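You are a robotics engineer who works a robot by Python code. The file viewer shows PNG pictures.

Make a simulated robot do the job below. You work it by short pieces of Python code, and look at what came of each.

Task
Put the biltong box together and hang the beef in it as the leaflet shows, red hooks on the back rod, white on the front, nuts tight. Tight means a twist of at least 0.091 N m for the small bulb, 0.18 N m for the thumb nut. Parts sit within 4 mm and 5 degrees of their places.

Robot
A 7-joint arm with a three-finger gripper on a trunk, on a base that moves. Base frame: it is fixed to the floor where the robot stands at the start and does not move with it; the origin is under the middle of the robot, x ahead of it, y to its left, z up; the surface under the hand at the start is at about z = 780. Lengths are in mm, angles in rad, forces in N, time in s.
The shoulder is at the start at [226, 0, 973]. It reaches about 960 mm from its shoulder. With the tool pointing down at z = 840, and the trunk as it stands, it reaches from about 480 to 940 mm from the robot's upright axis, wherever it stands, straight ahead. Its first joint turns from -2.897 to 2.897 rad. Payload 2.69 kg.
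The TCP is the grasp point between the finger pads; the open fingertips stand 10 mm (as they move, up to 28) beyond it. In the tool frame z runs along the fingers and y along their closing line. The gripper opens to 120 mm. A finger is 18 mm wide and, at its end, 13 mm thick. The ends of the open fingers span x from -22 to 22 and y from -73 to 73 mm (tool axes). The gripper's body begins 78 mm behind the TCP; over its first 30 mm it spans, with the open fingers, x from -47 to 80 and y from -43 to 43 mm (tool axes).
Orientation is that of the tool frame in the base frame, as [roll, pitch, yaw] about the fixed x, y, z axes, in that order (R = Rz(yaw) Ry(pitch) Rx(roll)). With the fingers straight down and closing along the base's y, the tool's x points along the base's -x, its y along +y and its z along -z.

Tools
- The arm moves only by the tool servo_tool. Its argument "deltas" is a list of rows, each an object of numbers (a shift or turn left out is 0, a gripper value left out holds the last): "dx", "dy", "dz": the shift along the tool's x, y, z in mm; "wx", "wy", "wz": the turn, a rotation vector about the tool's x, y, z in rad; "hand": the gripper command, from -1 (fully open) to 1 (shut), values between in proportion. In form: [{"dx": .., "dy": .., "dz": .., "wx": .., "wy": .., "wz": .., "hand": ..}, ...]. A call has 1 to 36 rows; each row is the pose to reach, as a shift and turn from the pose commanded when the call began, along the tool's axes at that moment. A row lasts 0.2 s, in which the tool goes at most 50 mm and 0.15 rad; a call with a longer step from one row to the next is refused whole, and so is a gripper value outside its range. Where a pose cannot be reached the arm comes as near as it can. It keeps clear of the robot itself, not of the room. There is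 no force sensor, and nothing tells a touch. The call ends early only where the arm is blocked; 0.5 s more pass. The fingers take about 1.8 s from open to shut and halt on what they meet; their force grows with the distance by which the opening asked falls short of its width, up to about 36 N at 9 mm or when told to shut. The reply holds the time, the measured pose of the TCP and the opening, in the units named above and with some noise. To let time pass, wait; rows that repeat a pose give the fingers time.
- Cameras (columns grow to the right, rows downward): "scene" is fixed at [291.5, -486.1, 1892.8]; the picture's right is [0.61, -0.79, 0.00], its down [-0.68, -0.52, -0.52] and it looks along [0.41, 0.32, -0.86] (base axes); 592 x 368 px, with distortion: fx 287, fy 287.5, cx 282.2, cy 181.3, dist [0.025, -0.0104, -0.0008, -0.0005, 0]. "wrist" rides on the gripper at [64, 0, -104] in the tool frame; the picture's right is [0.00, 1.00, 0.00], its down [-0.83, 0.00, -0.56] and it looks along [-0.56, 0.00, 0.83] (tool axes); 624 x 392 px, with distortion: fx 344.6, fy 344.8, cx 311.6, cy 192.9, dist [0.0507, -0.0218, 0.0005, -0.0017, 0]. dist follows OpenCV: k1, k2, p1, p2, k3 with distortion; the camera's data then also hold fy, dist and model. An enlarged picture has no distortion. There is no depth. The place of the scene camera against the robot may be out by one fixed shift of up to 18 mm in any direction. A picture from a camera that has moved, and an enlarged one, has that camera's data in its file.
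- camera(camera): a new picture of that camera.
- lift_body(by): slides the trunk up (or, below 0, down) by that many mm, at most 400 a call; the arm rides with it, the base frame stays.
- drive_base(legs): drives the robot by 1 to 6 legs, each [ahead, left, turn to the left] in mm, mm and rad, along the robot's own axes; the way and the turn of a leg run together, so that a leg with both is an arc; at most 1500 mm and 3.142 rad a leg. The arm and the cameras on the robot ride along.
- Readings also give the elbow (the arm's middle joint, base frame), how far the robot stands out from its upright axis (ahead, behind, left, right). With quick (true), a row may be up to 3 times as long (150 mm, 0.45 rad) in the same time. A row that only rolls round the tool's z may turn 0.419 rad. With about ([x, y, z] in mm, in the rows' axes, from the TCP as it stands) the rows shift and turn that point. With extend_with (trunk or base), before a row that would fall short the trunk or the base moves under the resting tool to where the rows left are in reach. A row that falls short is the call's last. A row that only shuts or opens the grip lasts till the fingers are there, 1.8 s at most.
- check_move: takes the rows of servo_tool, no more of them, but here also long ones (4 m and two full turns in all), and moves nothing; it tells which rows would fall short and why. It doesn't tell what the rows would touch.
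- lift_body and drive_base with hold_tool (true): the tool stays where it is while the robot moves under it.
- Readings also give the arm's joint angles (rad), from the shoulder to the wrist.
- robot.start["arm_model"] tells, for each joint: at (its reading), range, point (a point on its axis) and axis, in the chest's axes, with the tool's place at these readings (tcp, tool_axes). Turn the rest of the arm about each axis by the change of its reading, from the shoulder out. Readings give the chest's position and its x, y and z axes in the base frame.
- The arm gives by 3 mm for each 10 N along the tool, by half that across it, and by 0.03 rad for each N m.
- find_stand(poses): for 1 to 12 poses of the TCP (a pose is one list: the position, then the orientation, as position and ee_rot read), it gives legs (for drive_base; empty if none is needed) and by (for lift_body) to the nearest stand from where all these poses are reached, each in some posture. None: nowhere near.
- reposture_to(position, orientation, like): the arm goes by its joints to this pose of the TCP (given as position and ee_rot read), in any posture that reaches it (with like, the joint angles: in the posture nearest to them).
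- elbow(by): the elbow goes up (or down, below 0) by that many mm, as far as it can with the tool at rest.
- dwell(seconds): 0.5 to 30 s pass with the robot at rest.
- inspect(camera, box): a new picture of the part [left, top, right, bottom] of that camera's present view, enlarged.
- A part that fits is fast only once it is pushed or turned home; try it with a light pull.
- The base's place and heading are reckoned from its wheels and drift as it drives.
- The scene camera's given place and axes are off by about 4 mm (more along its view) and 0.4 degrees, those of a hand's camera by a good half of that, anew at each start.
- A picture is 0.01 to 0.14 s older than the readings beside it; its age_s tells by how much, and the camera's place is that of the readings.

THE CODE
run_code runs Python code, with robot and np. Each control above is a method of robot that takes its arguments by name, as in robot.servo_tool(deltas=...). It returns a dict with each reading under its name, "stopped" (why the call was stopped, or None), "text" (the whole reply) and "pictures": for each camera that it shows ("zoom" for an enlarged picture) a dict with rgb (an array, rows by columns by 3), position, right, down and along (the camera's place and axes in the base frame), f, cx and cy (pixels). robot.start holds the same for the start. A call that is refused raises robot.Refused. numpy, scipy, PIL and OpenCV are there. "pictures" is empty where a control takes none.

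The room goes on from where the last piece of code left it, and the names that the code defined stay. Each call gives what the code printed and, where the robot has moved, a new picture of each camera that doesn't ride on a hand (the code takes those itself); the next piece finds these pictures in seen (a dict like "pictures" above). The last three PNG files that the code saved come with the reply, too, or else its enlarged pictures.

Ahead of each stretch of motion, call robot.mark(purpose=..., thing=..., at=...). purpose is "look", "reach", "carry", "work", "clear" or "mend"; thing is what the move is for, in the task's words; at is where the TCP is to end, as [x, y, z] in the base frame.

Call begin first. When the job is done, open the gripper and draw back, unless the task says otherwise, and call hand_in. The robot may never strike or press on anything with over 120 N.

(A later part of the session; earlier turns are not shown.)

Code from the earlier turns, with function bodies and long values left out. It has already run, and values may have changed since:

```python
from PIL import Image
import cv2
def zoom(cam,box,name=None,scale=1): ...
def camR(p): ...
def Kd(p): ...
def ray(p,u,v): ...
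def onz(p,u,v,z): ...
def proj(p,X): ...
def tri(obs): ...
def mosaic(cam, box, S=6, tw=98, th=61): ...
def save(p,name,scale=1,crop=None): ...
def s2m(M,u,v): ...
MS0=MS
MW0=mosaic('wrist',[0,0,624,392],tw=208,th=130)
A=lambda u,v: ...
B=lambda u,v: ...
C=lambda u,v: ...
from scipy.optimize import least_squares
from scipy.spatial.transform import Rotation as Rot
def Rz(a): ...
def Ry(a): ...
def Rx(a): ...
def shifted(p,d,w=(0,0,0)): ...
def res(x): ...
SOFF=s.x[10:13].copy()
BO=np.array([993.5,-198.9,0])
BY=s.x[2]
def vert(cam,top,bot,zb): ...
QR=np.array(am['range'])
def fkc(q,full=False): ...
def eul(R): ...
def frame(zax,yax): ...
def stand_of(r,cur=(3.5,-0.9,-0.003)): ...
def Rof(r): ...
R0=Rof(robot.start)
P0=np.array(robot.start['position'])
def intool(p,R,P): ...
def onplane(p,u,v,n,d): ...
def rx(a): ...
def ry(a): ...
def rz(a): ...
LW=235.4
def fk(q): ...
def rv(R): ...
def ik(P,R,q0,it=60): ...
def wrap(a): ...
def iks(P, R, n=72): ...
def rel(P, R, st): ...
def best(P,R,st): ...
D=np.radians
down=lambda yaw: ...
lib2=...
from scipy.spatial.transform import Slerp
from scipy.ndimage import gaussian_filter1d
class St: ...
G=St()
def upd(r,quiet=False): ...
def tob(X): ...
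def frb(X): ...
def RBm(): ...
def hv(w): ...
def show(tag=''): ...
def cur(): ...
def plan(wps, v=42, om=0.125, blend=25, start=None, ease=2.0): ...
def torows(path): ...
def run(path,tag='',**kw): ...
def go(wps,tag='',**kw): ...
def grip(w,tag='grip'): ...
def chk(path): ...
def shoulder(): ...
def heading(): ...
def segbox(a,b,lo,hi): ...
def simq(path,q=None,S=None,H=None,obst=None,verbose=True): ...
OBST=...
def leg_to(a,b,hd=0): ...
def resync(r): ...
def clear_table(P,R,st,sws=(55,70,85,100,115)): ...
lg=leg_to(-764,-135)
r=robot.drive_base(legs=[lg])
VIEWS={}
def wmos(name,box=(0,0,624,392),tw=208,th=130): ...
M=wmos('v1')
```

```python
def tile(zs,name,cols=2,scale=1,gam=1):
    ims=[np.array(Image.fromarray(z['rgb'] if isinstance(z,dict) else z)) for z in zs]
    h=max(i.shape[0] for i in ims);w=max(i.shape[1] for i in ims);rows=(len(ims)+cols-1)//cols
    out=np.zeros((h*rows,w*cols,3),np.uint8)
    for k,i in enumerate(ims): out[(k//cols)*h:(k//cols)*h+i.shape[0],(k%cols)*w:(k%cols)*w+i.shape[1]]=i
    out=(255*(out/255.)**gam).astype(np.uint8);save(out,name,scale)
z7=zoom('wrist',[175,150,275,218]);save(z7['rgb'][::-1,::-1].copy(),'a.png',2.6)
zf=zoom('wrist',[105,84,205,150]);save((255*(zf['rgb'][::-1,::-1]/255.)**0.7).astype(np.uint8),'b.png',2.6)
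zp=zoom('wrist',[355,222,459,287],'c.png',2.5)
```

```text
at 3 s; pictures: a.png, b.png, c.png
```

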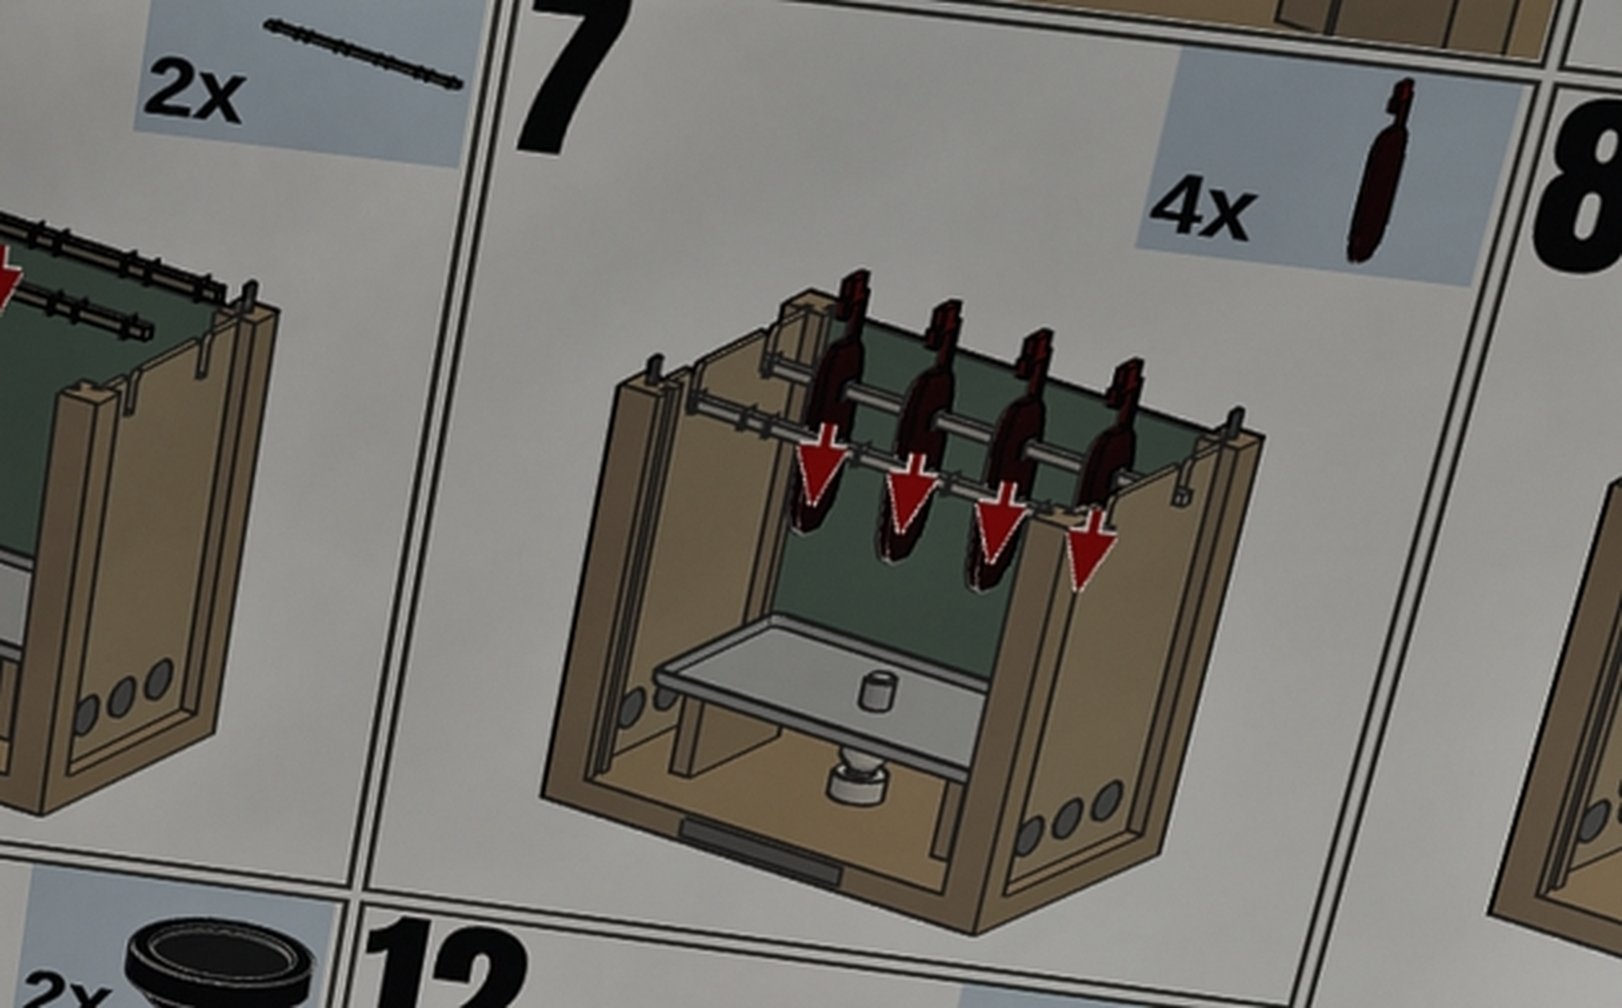

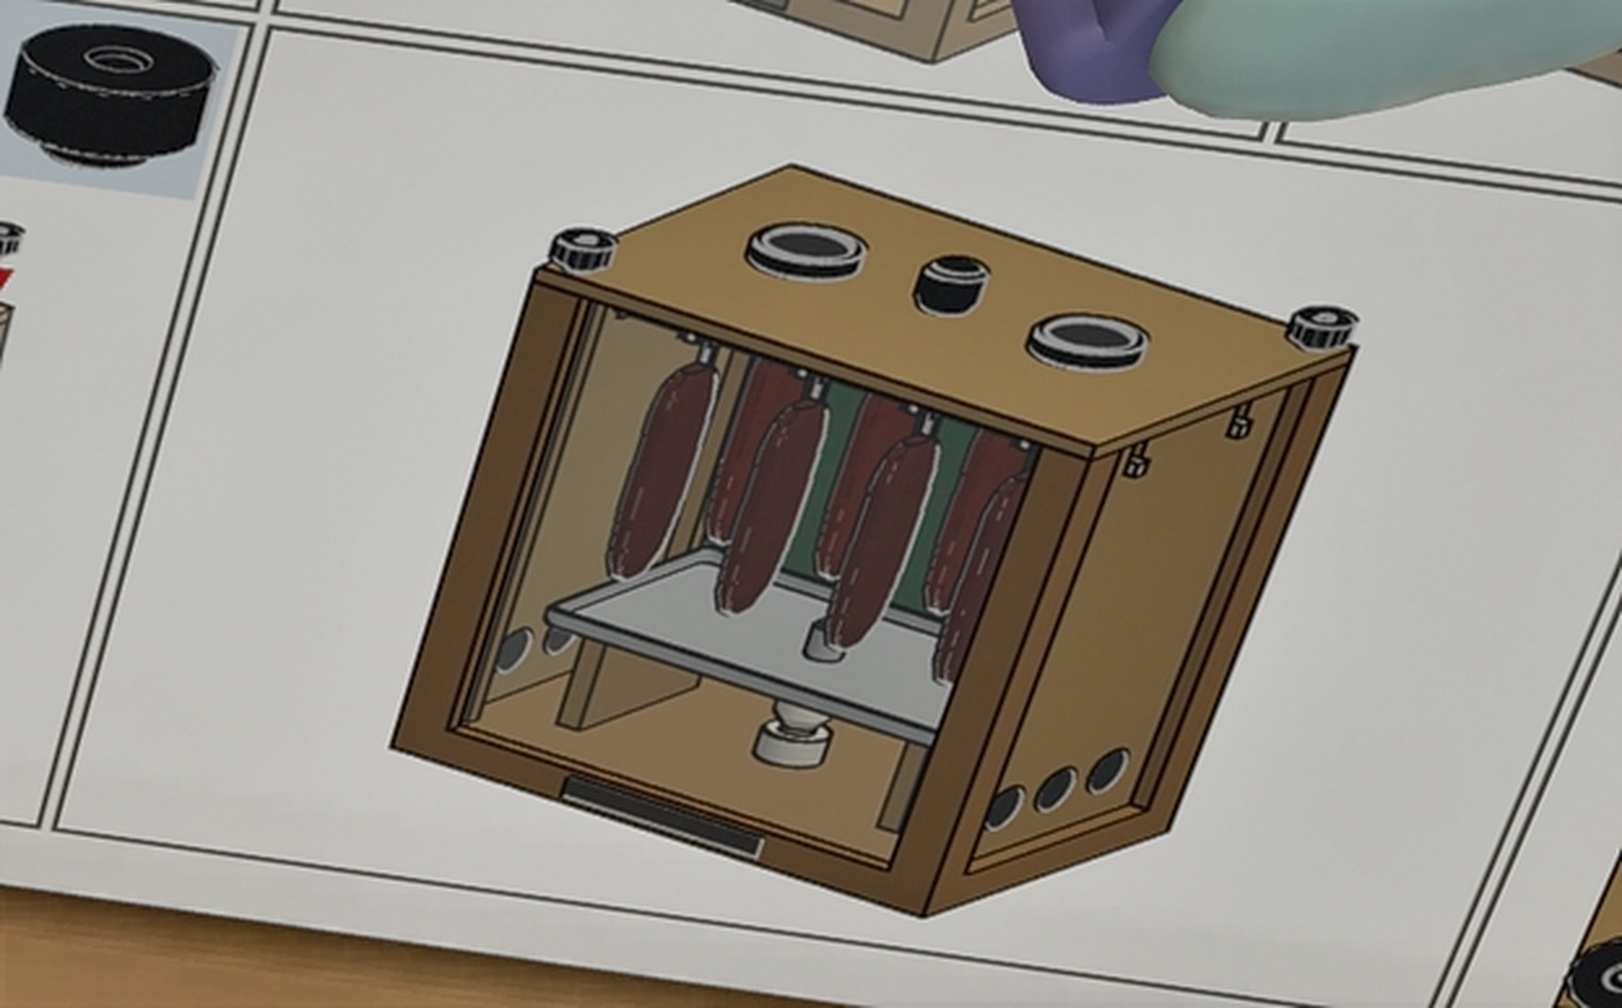

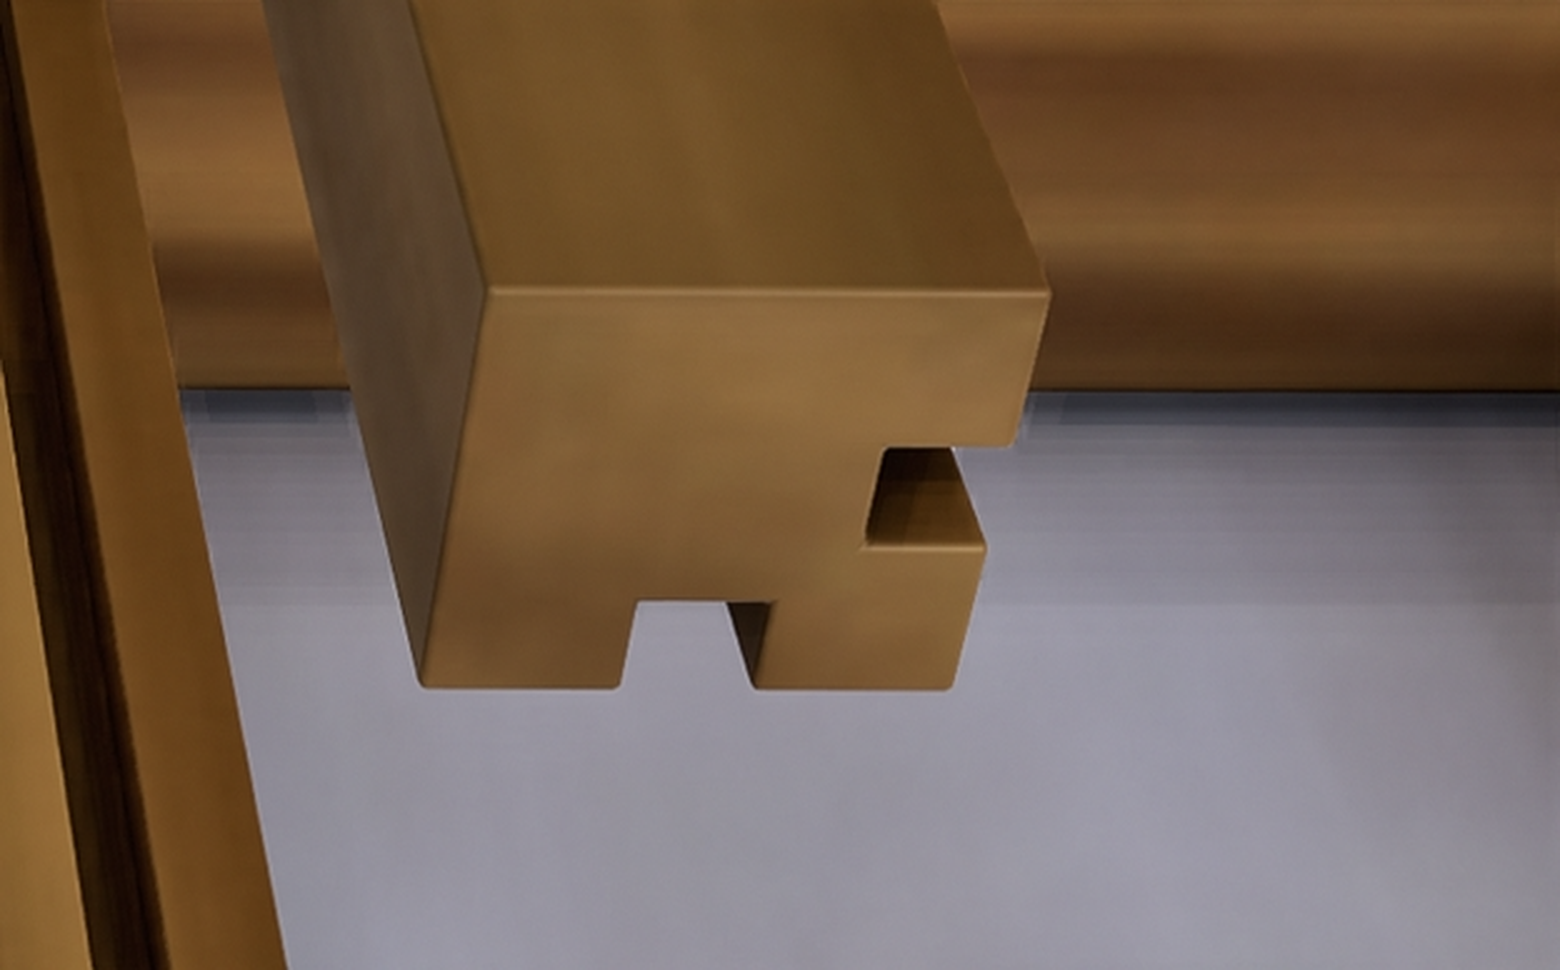

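```python
lib3=r'''
from scipy.ndimage import map_coordinates
def inbox(p,BO_=None,BY_=None):
    BO_=G.BO if BO_ is None else BO_;BY_=G.BY if BY_ is None else BY_
    return intool(p,rz(BY_),BO_)
def pert(p,x):
    return shifted(p,np.array(x[:3]),np.array(x[3:6])/1000.)
def box_edges(lo,hi):
    E=[]
    for ax in range(3):
        o=[k for k in range(3) if k!=ax]
        for s0 in(0,1):
            for s1 in(0,1):
                a=np.zeros(3);a[o[0]]=(lo,hi)[s0][o[0]];a[o[1]]=(lo,hi)[s1][o[1]];b=a.copy();a[ax]=lo[ax];b[ax]=hi[ax];E.append((a,b))
    return E
def occluded(o,X,solids,eps=0.6):
    d=X-o;L=np.linalg.norm(d,axis=1);occ=np.zeros(len(X),bool)
    for s in solids:
        lo=np.array(s[0],float)+eps;hi=np.array(s[1],float)-eps;oo=o;dd=d
        if len(s)>2: oo=s[2].T@(o-s[3]);dd=d@s[2]
        with np.errstate(all='ignore'): t0=(lo-oo)/dd;t1=(hi-oo)/dd
        tn=np.minimum(t0,t1).max(1);tf=np.maximum(t0,t1).min(1);occ|=(tn<tf)&(tn<1)&(tf>0)
    return occ
def gmask(p):
    if 'gm' not in p:
        a=cv2.GaussianBlur(p['rgb'],(0,0),1.5).astype(int);r,g,b=a[...,0],a[...,1],a[...,2]
        m=((b>g+14)&(b>r+10)&(g<110))|((g>r+12)&(b>r+6));m|=(a.sum(2)==0)
        m=cv2.morphologyEx(m.astype(np.uint8),cv2.MORPH_OPEN,np.ones((5,5),np.uint8))
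        p['gm']=cv2.dilate(m,np.ones((21,21),np.uint8))>0
    return p['gm']
def limg(p):
    if 'li' not in p: p['li']=cv2.GaussianBlur(p['rgb'].astype(np.float32),(0,0),0.9)
    return p['li']
def find_edges(p,edges,solids,rng=8,step=10,usemask=True,thr=2.0,img=None):
    # returns arrays: edge idx, t, measured px, normal
    img=img or p;I=limg(img);H,W=I.shape[:2];o=np.array(p['position'],float);out=[]
    for k,(a,b) in enumerate(edges):
        a=np.array(a,float);b=np.array(b,float);tt=np.linspace(0,1,60);X=a+(b-a)*tt[:,None];fr=(X-o)@p['along']>30
        if fr.sum()<2: continue
        uv=proj(p,X[fr]);n=int(np.clip(np.linalg.norm(uv[-1]-uv[0])/step,2,60));t=(np.arange(n)+.5)/n;t=0.04+0.92*t;X=a+(b-a)*t[:,None]
        ok=((X-o)@p['along']>30)&~occluded(o,X,solids);uv=proj(p,X);d=proj(p,X+(b-a)*1e-4)-uv;d/=np.linalg.norm(d,axis=1)[:,None]+1e-12;nn=np.stack([-d[:,1],d[:,0]],1)
        ok&=(uv[:,0]>rng+4)&(uv[:,0]<W-rng-4)&(uv[:,1]>rng+4)&(uv[:,1]<H-rng-4)
        for i in np.where(ok)[0]:
            if usemask and gmask(img)[int(uv[i,1]),int(uv[i,0])]: continue
            s=np.arange(-rng,rng+.01,.5);pts=uv[i]+s[:,None,None]*nn[i]+np.array([-3,-1.5,0,1.5,3])[None,:,None]*d[i]
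            pr=np.stack([map_coordinates(I[...,c],[pts[...,1],pts[...,0]],order=1).mean(1) for c in range(3)],1)
            g=np.linalg.norm(np.gradient(pr,.5,axis=0),axis=1);j=int(np.argmax(g*np.exp(-(s/rng)**2*.7)))
            while 0<j<len(s)-1 and max(g[j-1],g[j+1])>g[j]: j+=1 if g[j+1]>g[j-1] else -1
            if j==0 or j==len(s)-1 or g[j]<thr: continue
            ds=.25*(g[j-1]-g[j+1])/(g[j-1]-2*g[j]+g[j+1]-1e-9);out.append((k,t[i],*(uv[i]+(s[j]+ds)*nn[i]),*nn[i]))
    return np.array(out).reshape(-1,6)
def edge_res(p,edges,m):
    if len(m)==0: return np.zeros(0)
    Ea=np.array(edges,float)[m[:,0].astype(int)];X=Ea[:,0]+(Ea[:,1]-Ea[:,0])*m[:,1:2]
    return ((proj(p,X)-m[:,2:4])*m[:,4:6]).sum(1)
def draw(p,edges,solids=(),m=None,col=(0,255,0),img=None,scale=1,base=None):
    im=base if base is not None else cv2.resize(p['rgb'] if img is None else img,None,fx=scale,fy=scale,interpolation=cv2.INTER_CUBIC).copy();o=np.array(p['position'],float)
    for a,b in edges:
        a=np.array(a,float);b=np.array(b,float);X=a+(b-a)*np.linspace(0,1,40)[:,None];ok=((X-o)@p['along']>20)&~occluded(o,X,solids);uv=(proj(p,X)+.5)*scale-.5
        for i in range(39):
            if ok[i] and ok[i+1] and np.abs(uv[i:i+2]).max()<9000: cv2.line(im,tuple((uv[i]*16).astype(int)),tuple((uv[i+1]*16).astype(int)),col,1,cv2.LINE_AA,4)
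    if m is not None:
        for q in m: cv2.circle(im,(int(q[2]*scale),int(q[3]*scale)),1,(255,0,0),-1)
    return im
def circ(c,r,n=24,R=None):
    an=np.linspace(0,2*np.pi,n+1);P=np.stack([np.cos(an),np.sin(an),0*an],1)*r
    if R is not None: P=P@R.T
    P=P+np.array(c,float);return [(P[i],P[i+1]) for i in range(n)]
def frame_model(dm):
    W,Dp,s,t,H,gw,gd,hs,rs,ri,sb,sw,sa,sh=dm;w=W/2;d=Dp/2;Z=780;E=[];S=[([-d,-w,Z],[d,w,Z+t])]
    E+=[([-d,-w+s,Z+t],[-d,w-s,Z+t]),([d,-w+s,Z+t],[d,w-s,Z+t]),([-d+s,w,Z+t],[d-s,w,Z+t]),([-d+s,-w,Z+t],[d-s,-w,Z+t])]
    for sa_ in(-1,1):
        for sb_ in(-1,1):
            f=lambda u,v,z:[sa_*(d-u),sb_*(w-v),Z+z];g0=s/2-gw/2;g1=s/2+gw/2
            pl=[(0,0),(s,0),(s,g0),(s-gd,g0),(s-gd,g1),(s,g1),(s,s),(g1,s),(g1,s-gd),(g0,s-gd),(g0,s),(0,s)]
            for i in range(12): E.append((f(*pl[i],H),f(*pl[(i+1)%12],H)))
            for i in (0,1,2,5,6,7,10,11): E.append((f(*pl[i],t+5),f(*pl[i],H)))
            for (u0,v0,u1,v1) in [(0,0,s,g0),(0,0,g0,s),(0,0,s-gd,s-gd),(g1,g1,s,s)]:
                A_=np.array(f(u0,v0,0));B_=np.array(f(u1,v1,H));S.append((np.minimum(A_,B_),np.maximum(A_,B_)))
    for sg in(-1,1):
        lo=[-sa,min(sg*sb,sg*(sb+sw)),Z+t];hi=[sa,max(sg*sb,sg*(sb+sw)),Z+sh];S.append((lo,hi));E+=[e for e in box_edges(lo,hi) if e[1][2]>Z+t+1]
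    E+=circ([0,0,Z+hs],rs,16)+circ([0,0,Z+hs],ri,12)
    return E,S
'''
exec(lib3)
dm=np.array([300,200,24,18,304,6.2,5.7,38,15,7,88,10,52,73.])
BO0=G.BO.copy();BY0=G.BY
# initial pose for v1 by picked points
v1=VIEWS['v1'];zpv=zp
def res1(x):
    c=pert(inbox(v1),x);c2=pert(inbox(zp),x)
    r=[proj(c,X)[0]-u for X,u in [([0,0,818],(1337,513)),([-100,-150,780],(1039,287)),([-100,150,780],(1676,289)),([76,-150,798],(1020,617))]]
    r+=[(proj(c2,X)[0]-np.array(u)/2.5)/2 for X,u in [([-100,-150,1084],(489,290)),([-100,-126,1084],(1051,293)),([-76,-150,1084],(422,688)),([-76,-126,1084],(952,690))]]
    return np.concatenate(r+[x[:2]/20,[x[2]/2],x[3:5]/3,[x[5]/10]])
s1=least_squares(res1,np.zeros(6));print(s1.x,s1.fun)
cams=[(inbox(MS0),np.r_[SOFF@rz(BY),0,0,0],[10,10,10,7,7,7]),(inbox(MW0),np.zeros(6),[2,2,2,4,4,4]),(inbox(v1),s1.x,[20,20,2,4,4,10])]
X0=np.concatenate([dm]+[c[1] for c in cams]);x=X0.copy()
zpb=inbox(zp)
for rng in (10,6,4,3):
    E,S=frame_model(x[:14]);ms=[find_edges(pert(c[0],x[14+6*i:20+6*i]),E,S,rng,img=c[0]) for i,c in enumerate(cams)];mz=find_edges(pert(zpb,x[26:32]),E,S,rng*2,img=zpb,usemask=False)
    def f(x):
        E,S=frame_model(x[:14])
        r=[edge_res(pert(c[0],x[14+6*i:20+6*i]),E,ms[i]) for i,c in enumerate(cams)]+[edge_res(pert(zpb,x[26:32]),E,mz)/2]
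        r=np.concatenate(r);r=np.sign(r)*np.sqrt(np.log1p((r/(rng/4))**2))*(rng/4)
        return np.concatenate([r]+[x[14+6*i:20+6*i]/np.array(c[2])*3 for i,c in enumerate(cams)]+[(x[:14]-dm)/3])
    so=least_squares(f,x);x=so.x;print(rng,[len(m) for m in ms],np.round(np.median(np.abs(so.fun)),2),np.round(x[:14],2).tolist(),x[14:])
E,S=frame_model(x[:14])
save(draw(pert(cams[0][0],x[14:20]),E,S,scale=2),'a.png',1,(1300,700,2560,2150))
save(draw(pert(cams[2][0],x[26:32]),E,S),'b.png',1.6,(950,250,1859,1100))
```

```text
[ 4.5  1.  -0.8  2.5  4.4  2.1] [-0.1  1.6 -2.9 -0.1  2.6 -0.1 -1.  -0.7  2.6  1.7 -3.3  1.3  3.3 -1.7 -1.9 -1.9  0.2  0.1 -0.4  0.8  1.5  0.2]
10 [816, 775, 739] 0.3 [301.99, 201.15, 25.83, 17.96, 302.38, 6.41, 5.93, 36.74, 16.26, 7.65, 85.45, 11.4, 49.91, 81.98] [-4.9 -3.1 -3.1  4.2  4.6  3.3  0.  -1.5 -0.3  0.9  1.6  3.4  0.6 -0.2  0.1  1.4 -1.6  3.5]
6 [834, 739, 763] 0.19 [301.8, 201.01, 25.89, 18.88, 302.39, 6.48, 5.95, 37.41, 16.26, 7.66, 85.07, 11.31, 50.23, 85.1] [-4.6 -3.9 -4.6  5.4  3.9  3.8 -0.2 -1.4 -0.4  0.5  0.4  3.6  0.4 -0.1  0.   1.6 -2.7  3.5]
4 [835, 746, 760] 0.18 [301.85, 201.0, 25.9, 18.83, 302.31, 6.49, 5.96, 37.36, 16.26, 7.65, 85.05, 11.28, 50.3, 85.12] [-4.6 -4.1 -4.8  5.5  3.8  3.9 -0.2 -1.3 -0.3  0.1  0.6  3.7  0.4 -0.2 -0.   1.6 -2.8  3.6]
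3 [835, 728, 755] 0.17 [301.88, 200.99, 25.9, 18.85, 302.3, 6.5, 5.97, 37.39, 16.26, 7.65, 85.04, 11.29, 50.3, 85.14] [-4.7 -4.3 -4.9  5.6  3.7  4.  -0.2 -1.3 -0.3  0.   0.6  3.7  0.3 -0.3 -0.   1.7 -3.   3.7]
at 3 s; pictures: a.png, b.png
```

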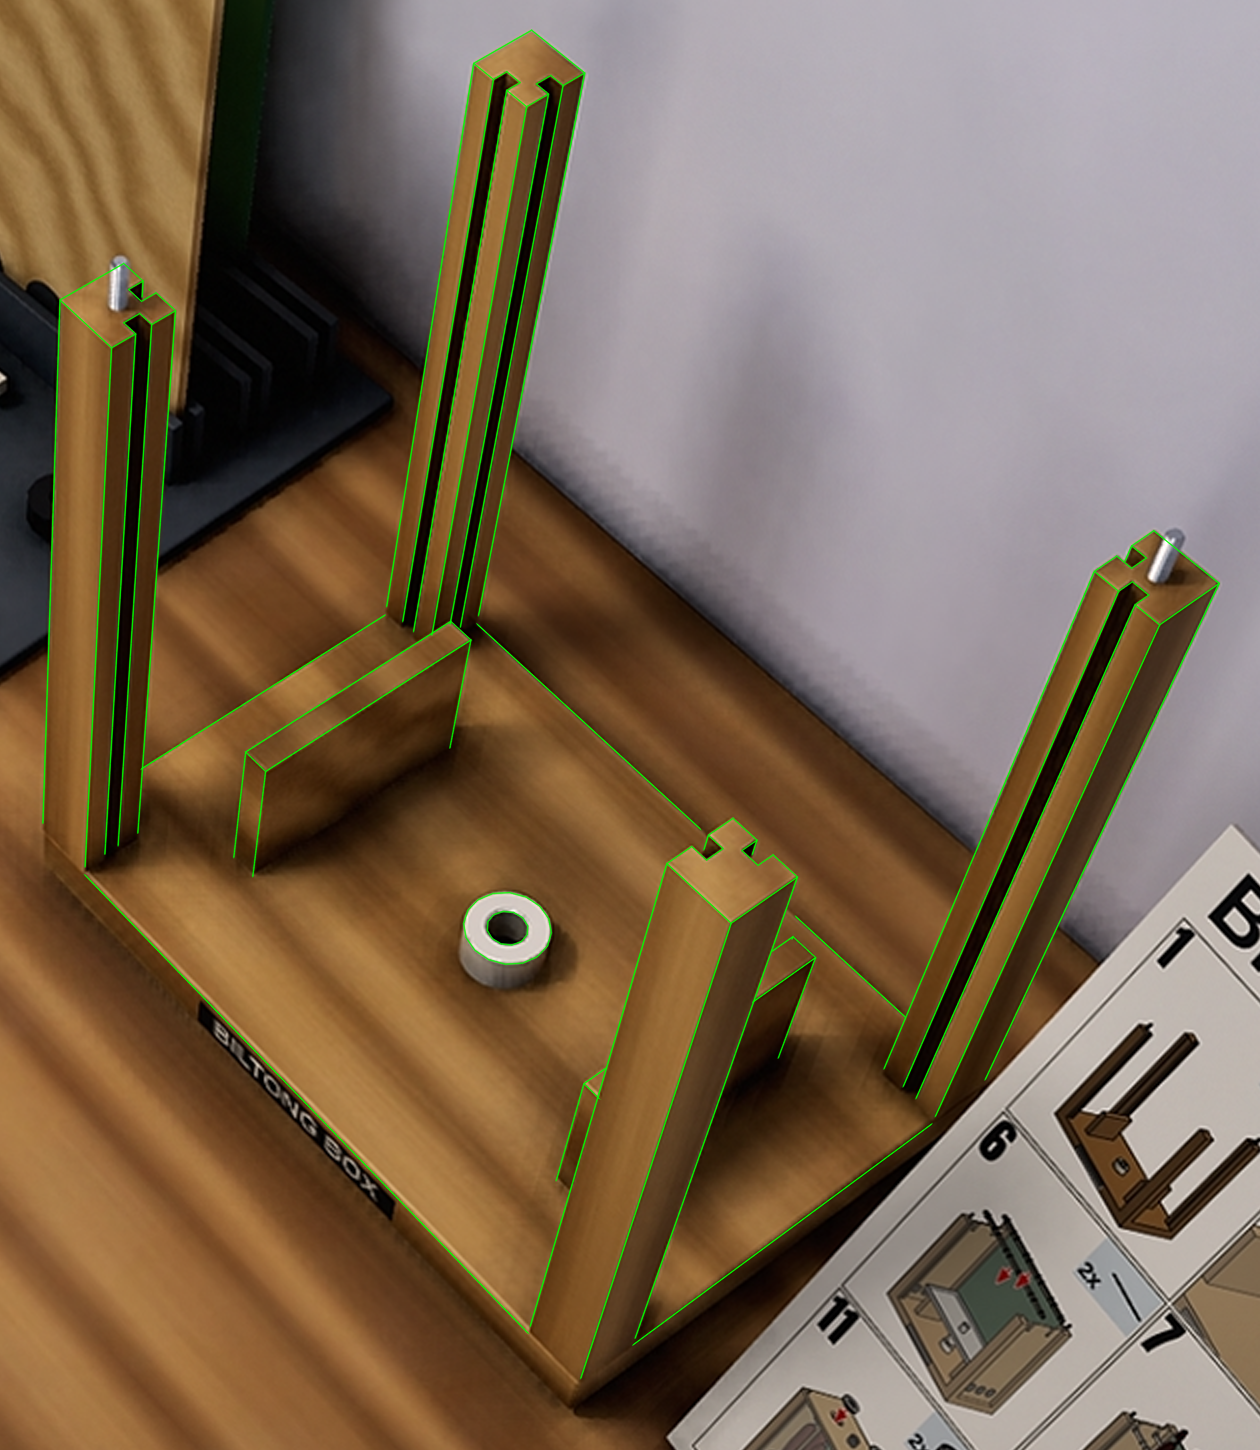

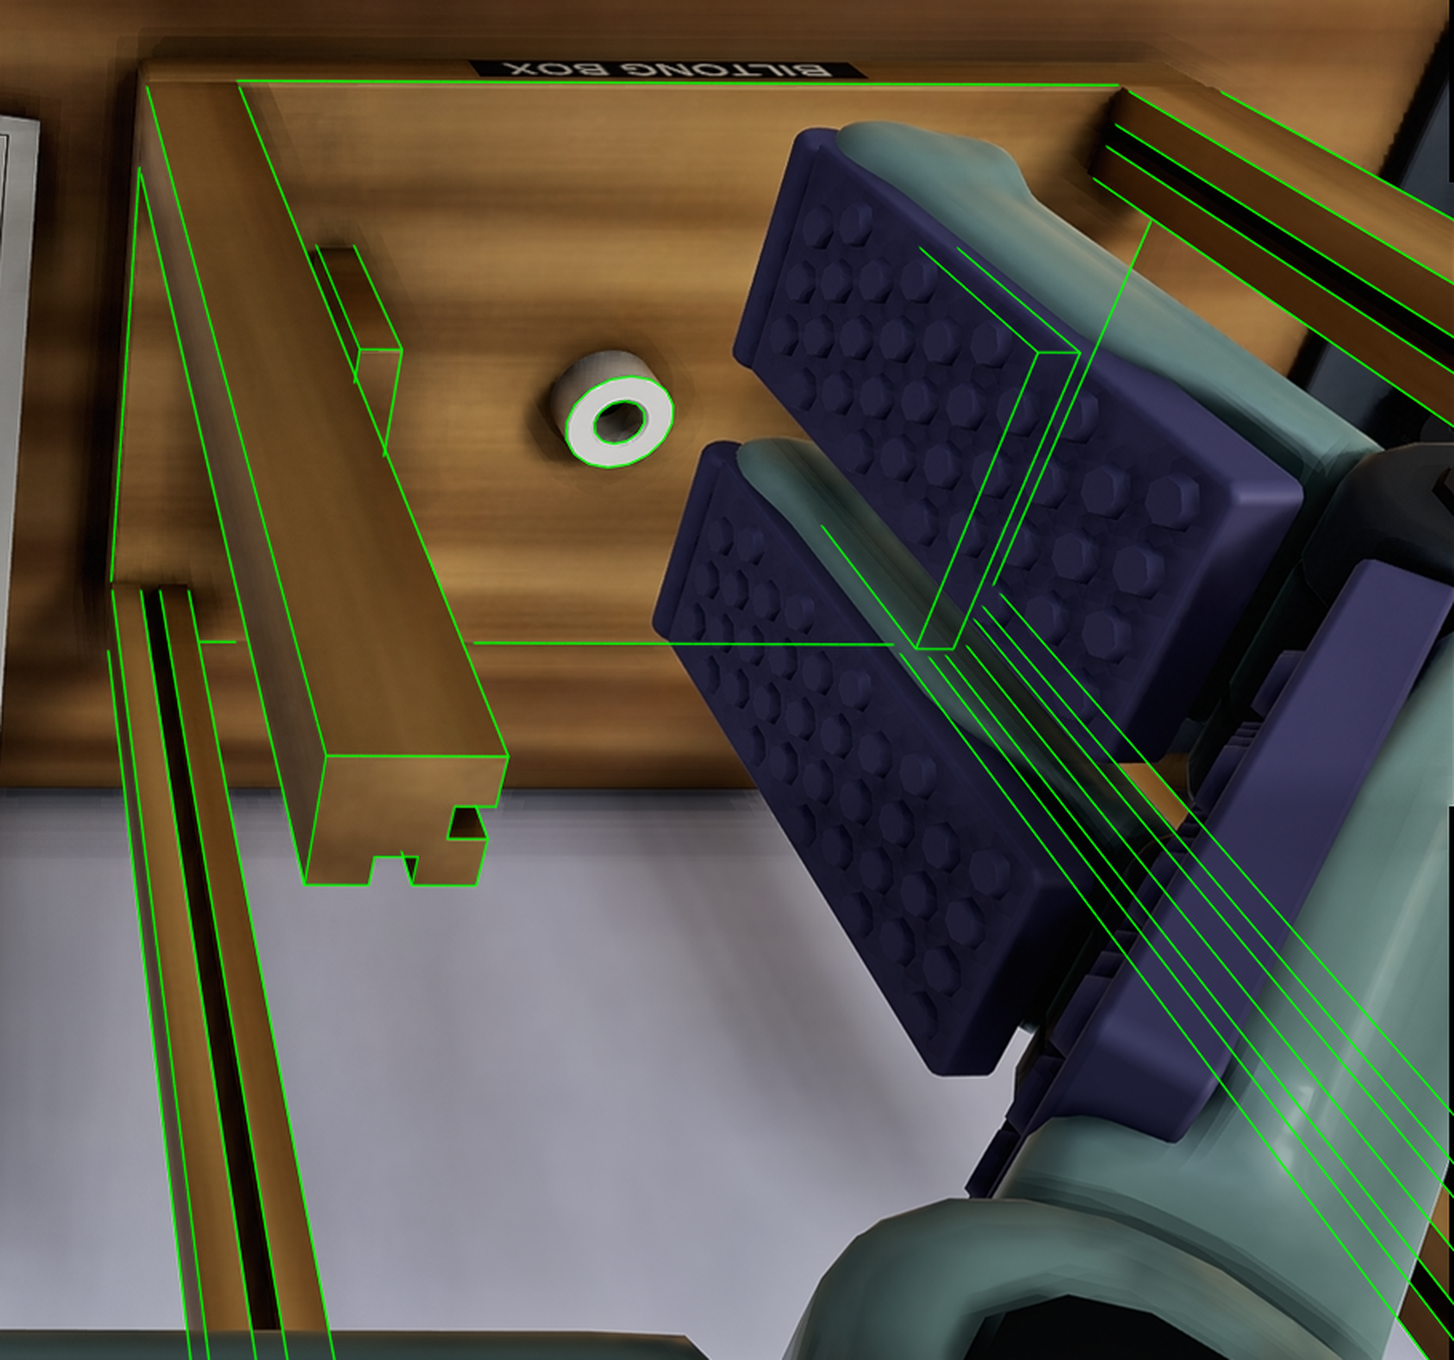

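```python
DM=x[:14].copy();FE,FS=frame_model(DM);XS=x[14:20].copy()
SC0=pert(inbox(MS0),XS);W0=pert(inbox(MW0),x[20:26])
SCPOSE={k:SC0[k] for k in('position','right','down','along')}
def sc(p): q=dict(p);q.update(SCPOSE);return q
# register box in the reading frame from v1 (position + yaw)
dx=x[26:32];cpos=pert(inbox(v1),dx)['position']
G.BY=BY0-dx[5]/1000;G.BO=np.array(v1['position'])-rz(G.BY)@cpos;print(G.BO,np.degrees(G.BY))
def crop(p,X,half,name=None,scale=4,gam=1,edges=None,solids=()):
    u,v=proj(p,X)[0];hw,hh=half if isinstance(half,tuple) else (half,half);l,t=int(u-hw),int(v-hh)
    q=dict(p);q.pop('li',None);q.pop('gm',None)
    q['rgb']=np.array(Image.fromarray(p['rgb']).crop((l,t,l+2*hw,t+2*hh)).resize((int(2*hw*scale),int(2*hh*scale)),Image.BICUBIC))
    if gam!=1: q['rgb']=(255*(q['rgb']/255.)**gam).astype(np.uint8)
    q['f']=p['f']*scale;q['cx']=(p['cx']-l+.5)*scale-.5;q['cy']=(p['cy']-t+.5)*scale-.5
    if 'fy' in p:q['fy']=p['fy']*scale
    if name: save(draw(q,edges,solids) if edges else q,name)
    return q
c1=crop(SC0,[-83,278,810],60,scale=6,gam=.6);c2=crop(W0,[-83,278,810],75,scale=4.8,gam=.6)
tile([c1,c2],'a.png')
```

```text
[ 993.7 -199.7    0. ] -14.942090551549004
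at 3 s; pictures: a.png
```

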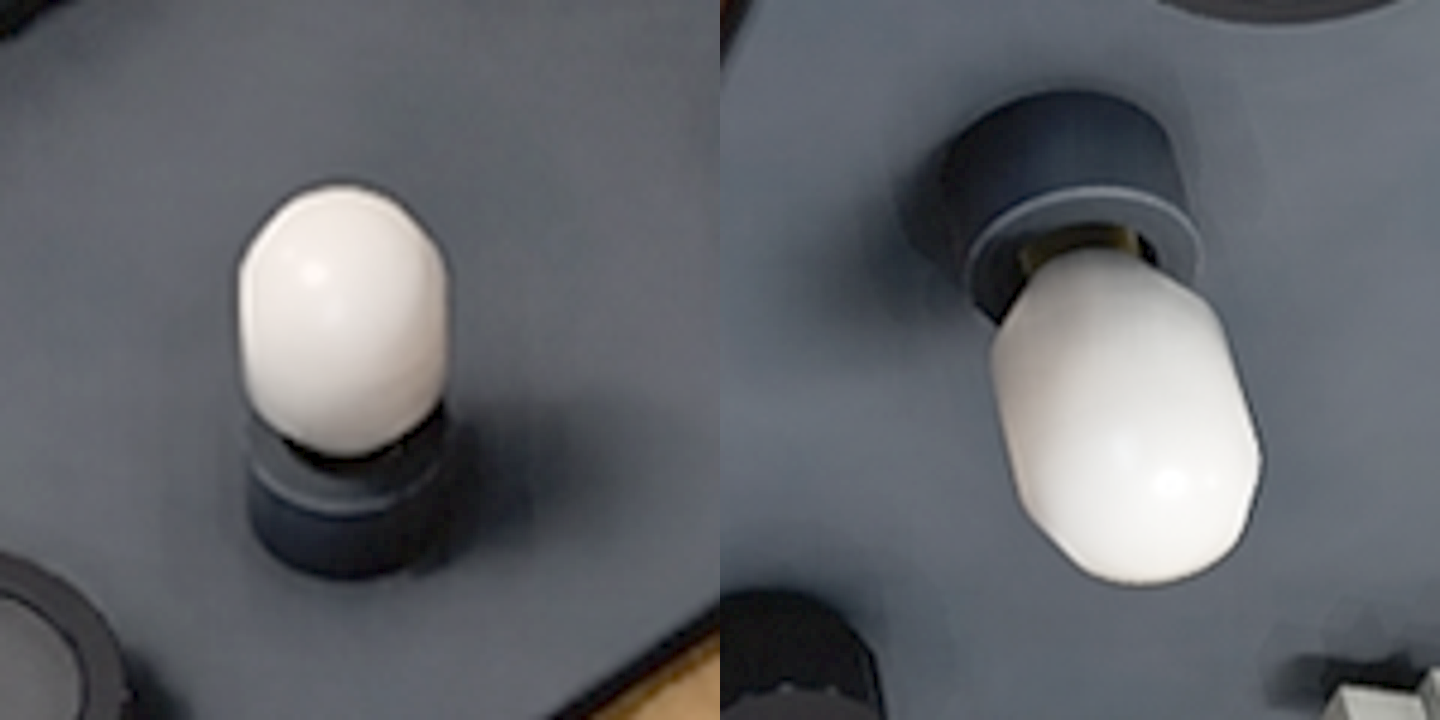

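```python
for k,(s_,w_) in {'cup top':((346,434),(363,262)),'cyl top':((343,278),(420,476)),'cyl bot':((344,370),(386,355))}.items():
    X,e=tri([(c1,*s_),(c2,*w_)]);print(k,X,np.array(e))
print('diam',208/c1['f']*((X-c1['position'])@c1['along']))
yawp=D(80)
pth=plan([([-235,0,1150],down(D(20)),110),([-215,250,1060],down(D(60)),90),([-83,265,935],down(yawp),70)],blend=110)
rs=simq(pth);chk(pth)
for p_,R_,h_ in pth: print(np.round(p_),round(np.degrees(np.arctan2(-R_[1,0],-R_[0,0]))),end='; ')
```

```text
cup top [-85.9 279.4 796.5] [0.3 0.3]
cyl top [-84.9 280.  826.7] [0.1 0.1]
cyl bot [-86.4 278.7 810.8] [0.4 0.4]
diam 27.66073724991051
sim: rows 18 maxerr 0.0 0.000 forearm axis clear 125 FL row 17 margins [1.19, 0.12, 1.12, 0.68, 1.42, 0.0, 0.88] q [-1.36, 1.75, 1.45, 1.26, 1.44, 1.74, 1.82] E [-433.  202. 1104.]
check: would fall short: row 5, 6, 7, 8, 9, 10, 11, 12, 13 (row 5: the arm would meet the robot's body; short by 21.0 mm and 0.035 rad; another posture of the arm reaches the last pose; with extend_with the robot looks for a place from which the rows are in reach)
[-200. -192. 1157.] 1; [-206. -162. 1156.] 4; [-213. -122. 1155.] 8; [-220.  -82. 1153.] 12; [-226.  -42. 1149.] 16; [-229.   -2. 1144.] 21; [-230.   37. 1134.] 26; [-229.   76. 1122.] 32; [-226.  114. 1109.] 38; [-222.  152. 1095.] 44; [-218.  188. 1080.] 50; [-208.  218. 1063.] 56; [-192.  240. 1042.] 61; [-169.  252. 1018.] 66; [-142.  258.  991.] 71; [-113.  262.  963.] 76; [-90. 264. 942.] 79; [-83. 265. 935.] 80;
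at 3 s; pictures: scene
```

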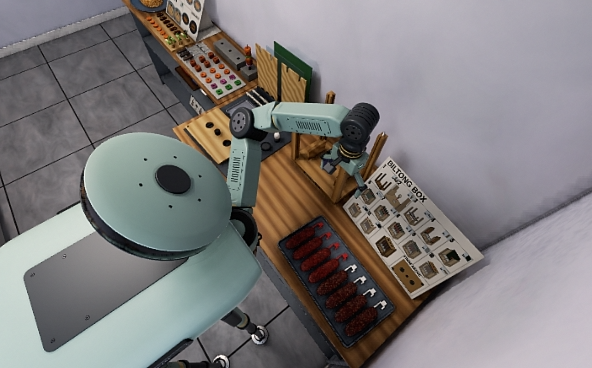

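```python
for wps in ([([-200,-20,1010],down(D(15)),100),([-195,262,960],down(D(55)),80),([-86,272,925],down(yawp),70)],):
    pth=plan(wps,blend=100);rs=simq(pth);chk(pth)
    for (p_,R_,h_),r_ in zip(pth,rs): print(np.round(p_),round(np.degrees(np.arctan2(-R_[1,0],-R_[0,0]))),np.round(r_[0],2).tolist())
```

```text
sim: rows 18 maxerr 0.0 0.000 forearm axis clear 125 FL row 17 margins [1.26, 0.14, 1.3, 0.48, 1.22, 0.0, 0.86] q [-1.34, 1.6, 1.27, 1.25, 1.64, 1.87, 1.84] E [-426.  206. 1057.]
check: every row is in reach
[-199. -194. 1151.] 1 [-0.92, 2.03, 0.9, 1.83, 0.89, 2.01, 1.9]
[-199. -170. 1131.] 3 [-0.98, 1.98, 0.9, 1.89, 0.91, 2.0, 1.9]
[-199. -137. 1105.] 5 [-1.07, 1.91, 0.91, 1.96, 0.96, 1.99, 1.9]
[-199. -105. 1079.] 8 [-1.15, 1.84, 0.93, 2.02, 1.01, 1.99, 1.92]
[-200.  -72. 1054.] 11 [-1.23, 1.77, 0.95, 2.06, 1.06, 1.99, 1.95]
[-200.  -38. 1031.] 14 [-1.31, 1.71, 0.98, 2.08, 1.13, 1.99, 1.98]
[-199.   -2. 1013.] 18 [-1.38, 1.66, 1.01, 2.08, 1.19, 2.0, 2.02]
[-199.   37. 1001.] 23 [-1.45, 1.63, 1.04, 2.05, 1.25, 2.01, 2.05]
[-198.   78.  993.] 29 [-1.51, 1.61, 1.06, 2.0, 1.3, 2.01, 2.08]
[-198.  119.  985.] 35 [-1.56, 1.6, 1.09, 1.93, 1.36, 2.01, 2.1]
[-197.  159.  978.] 41 [-1.59, 1.59, 1.11, 1.86, 1.41, 2.0, 2.13]
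[-194.  199.  971.] 46 [-1.6, 1.59, 1.14, 1.77, 1.46, 1.99, 2.15]
[-187.  232.  963.] 53 [-1.6, 1.59, 1.17, 1.67, 1.51, 1.97, 2.14]
[-171.  253.  954.] 59 [-1.56, 1.59, 1.19, 1.57, 1.55, 1.95, 2.1]
[-146.  264.  945.] 66 [-1.5, 1.6, 1.22, 1.47, 1.58, 1.92, 2.02]
[-117.  269.  935.] 73 [-1.42, 1.6, 1.24, 1.37, 1.61, 1.9, 1.92]
[-94. 271. 927.] 78 [-1.36, 1.6, 1.26, 1.28, 1.63, 1.88, 1.86]
[-86. 272. 925.] 80 [-1.34, 1.6, 1.27, 1.25, 1.64, 1.87, 1.84]
at 3 s; pictures: scene
```

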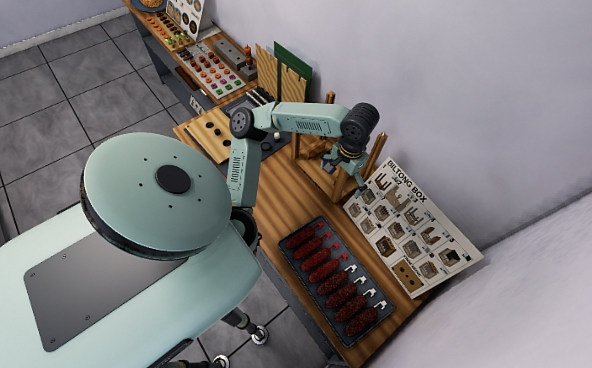

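```python
def place(E,P,R): return [(R@np.array(a,float)+P,R@np.array(b,float)+P) for a,b in E]
Pb0=rz(-BY0)@(P0-BO0);Rb0=rz(-BY0)@R0
Ecam=place(box_edges([-17,-21,-30],[17,21,0]),np.array([63,0,-103.]),ry(-np.arcsin(.557)))
HE=box_edges([-47,-43,-150],[47,43,-78])+Ecam+circ([0,0,-165],45)+circ([0,0,-235],50)+[([0,0,0],[0,0,-235])]
c=crop(SC0,Pb0+[0,0,130],280,'a.png',2.4,.7,place(HE,Pb0,Rb0))
M=sc(mosaic('scene',[310,105,400,200]));Pn,Rn=cur()
c=crop(M,Pn+[0,0,120],280,'b.png',2.4,.7,place(HE,Pn,Rn))
```

```text
at 3 s; pictures: a.png, b.png
```

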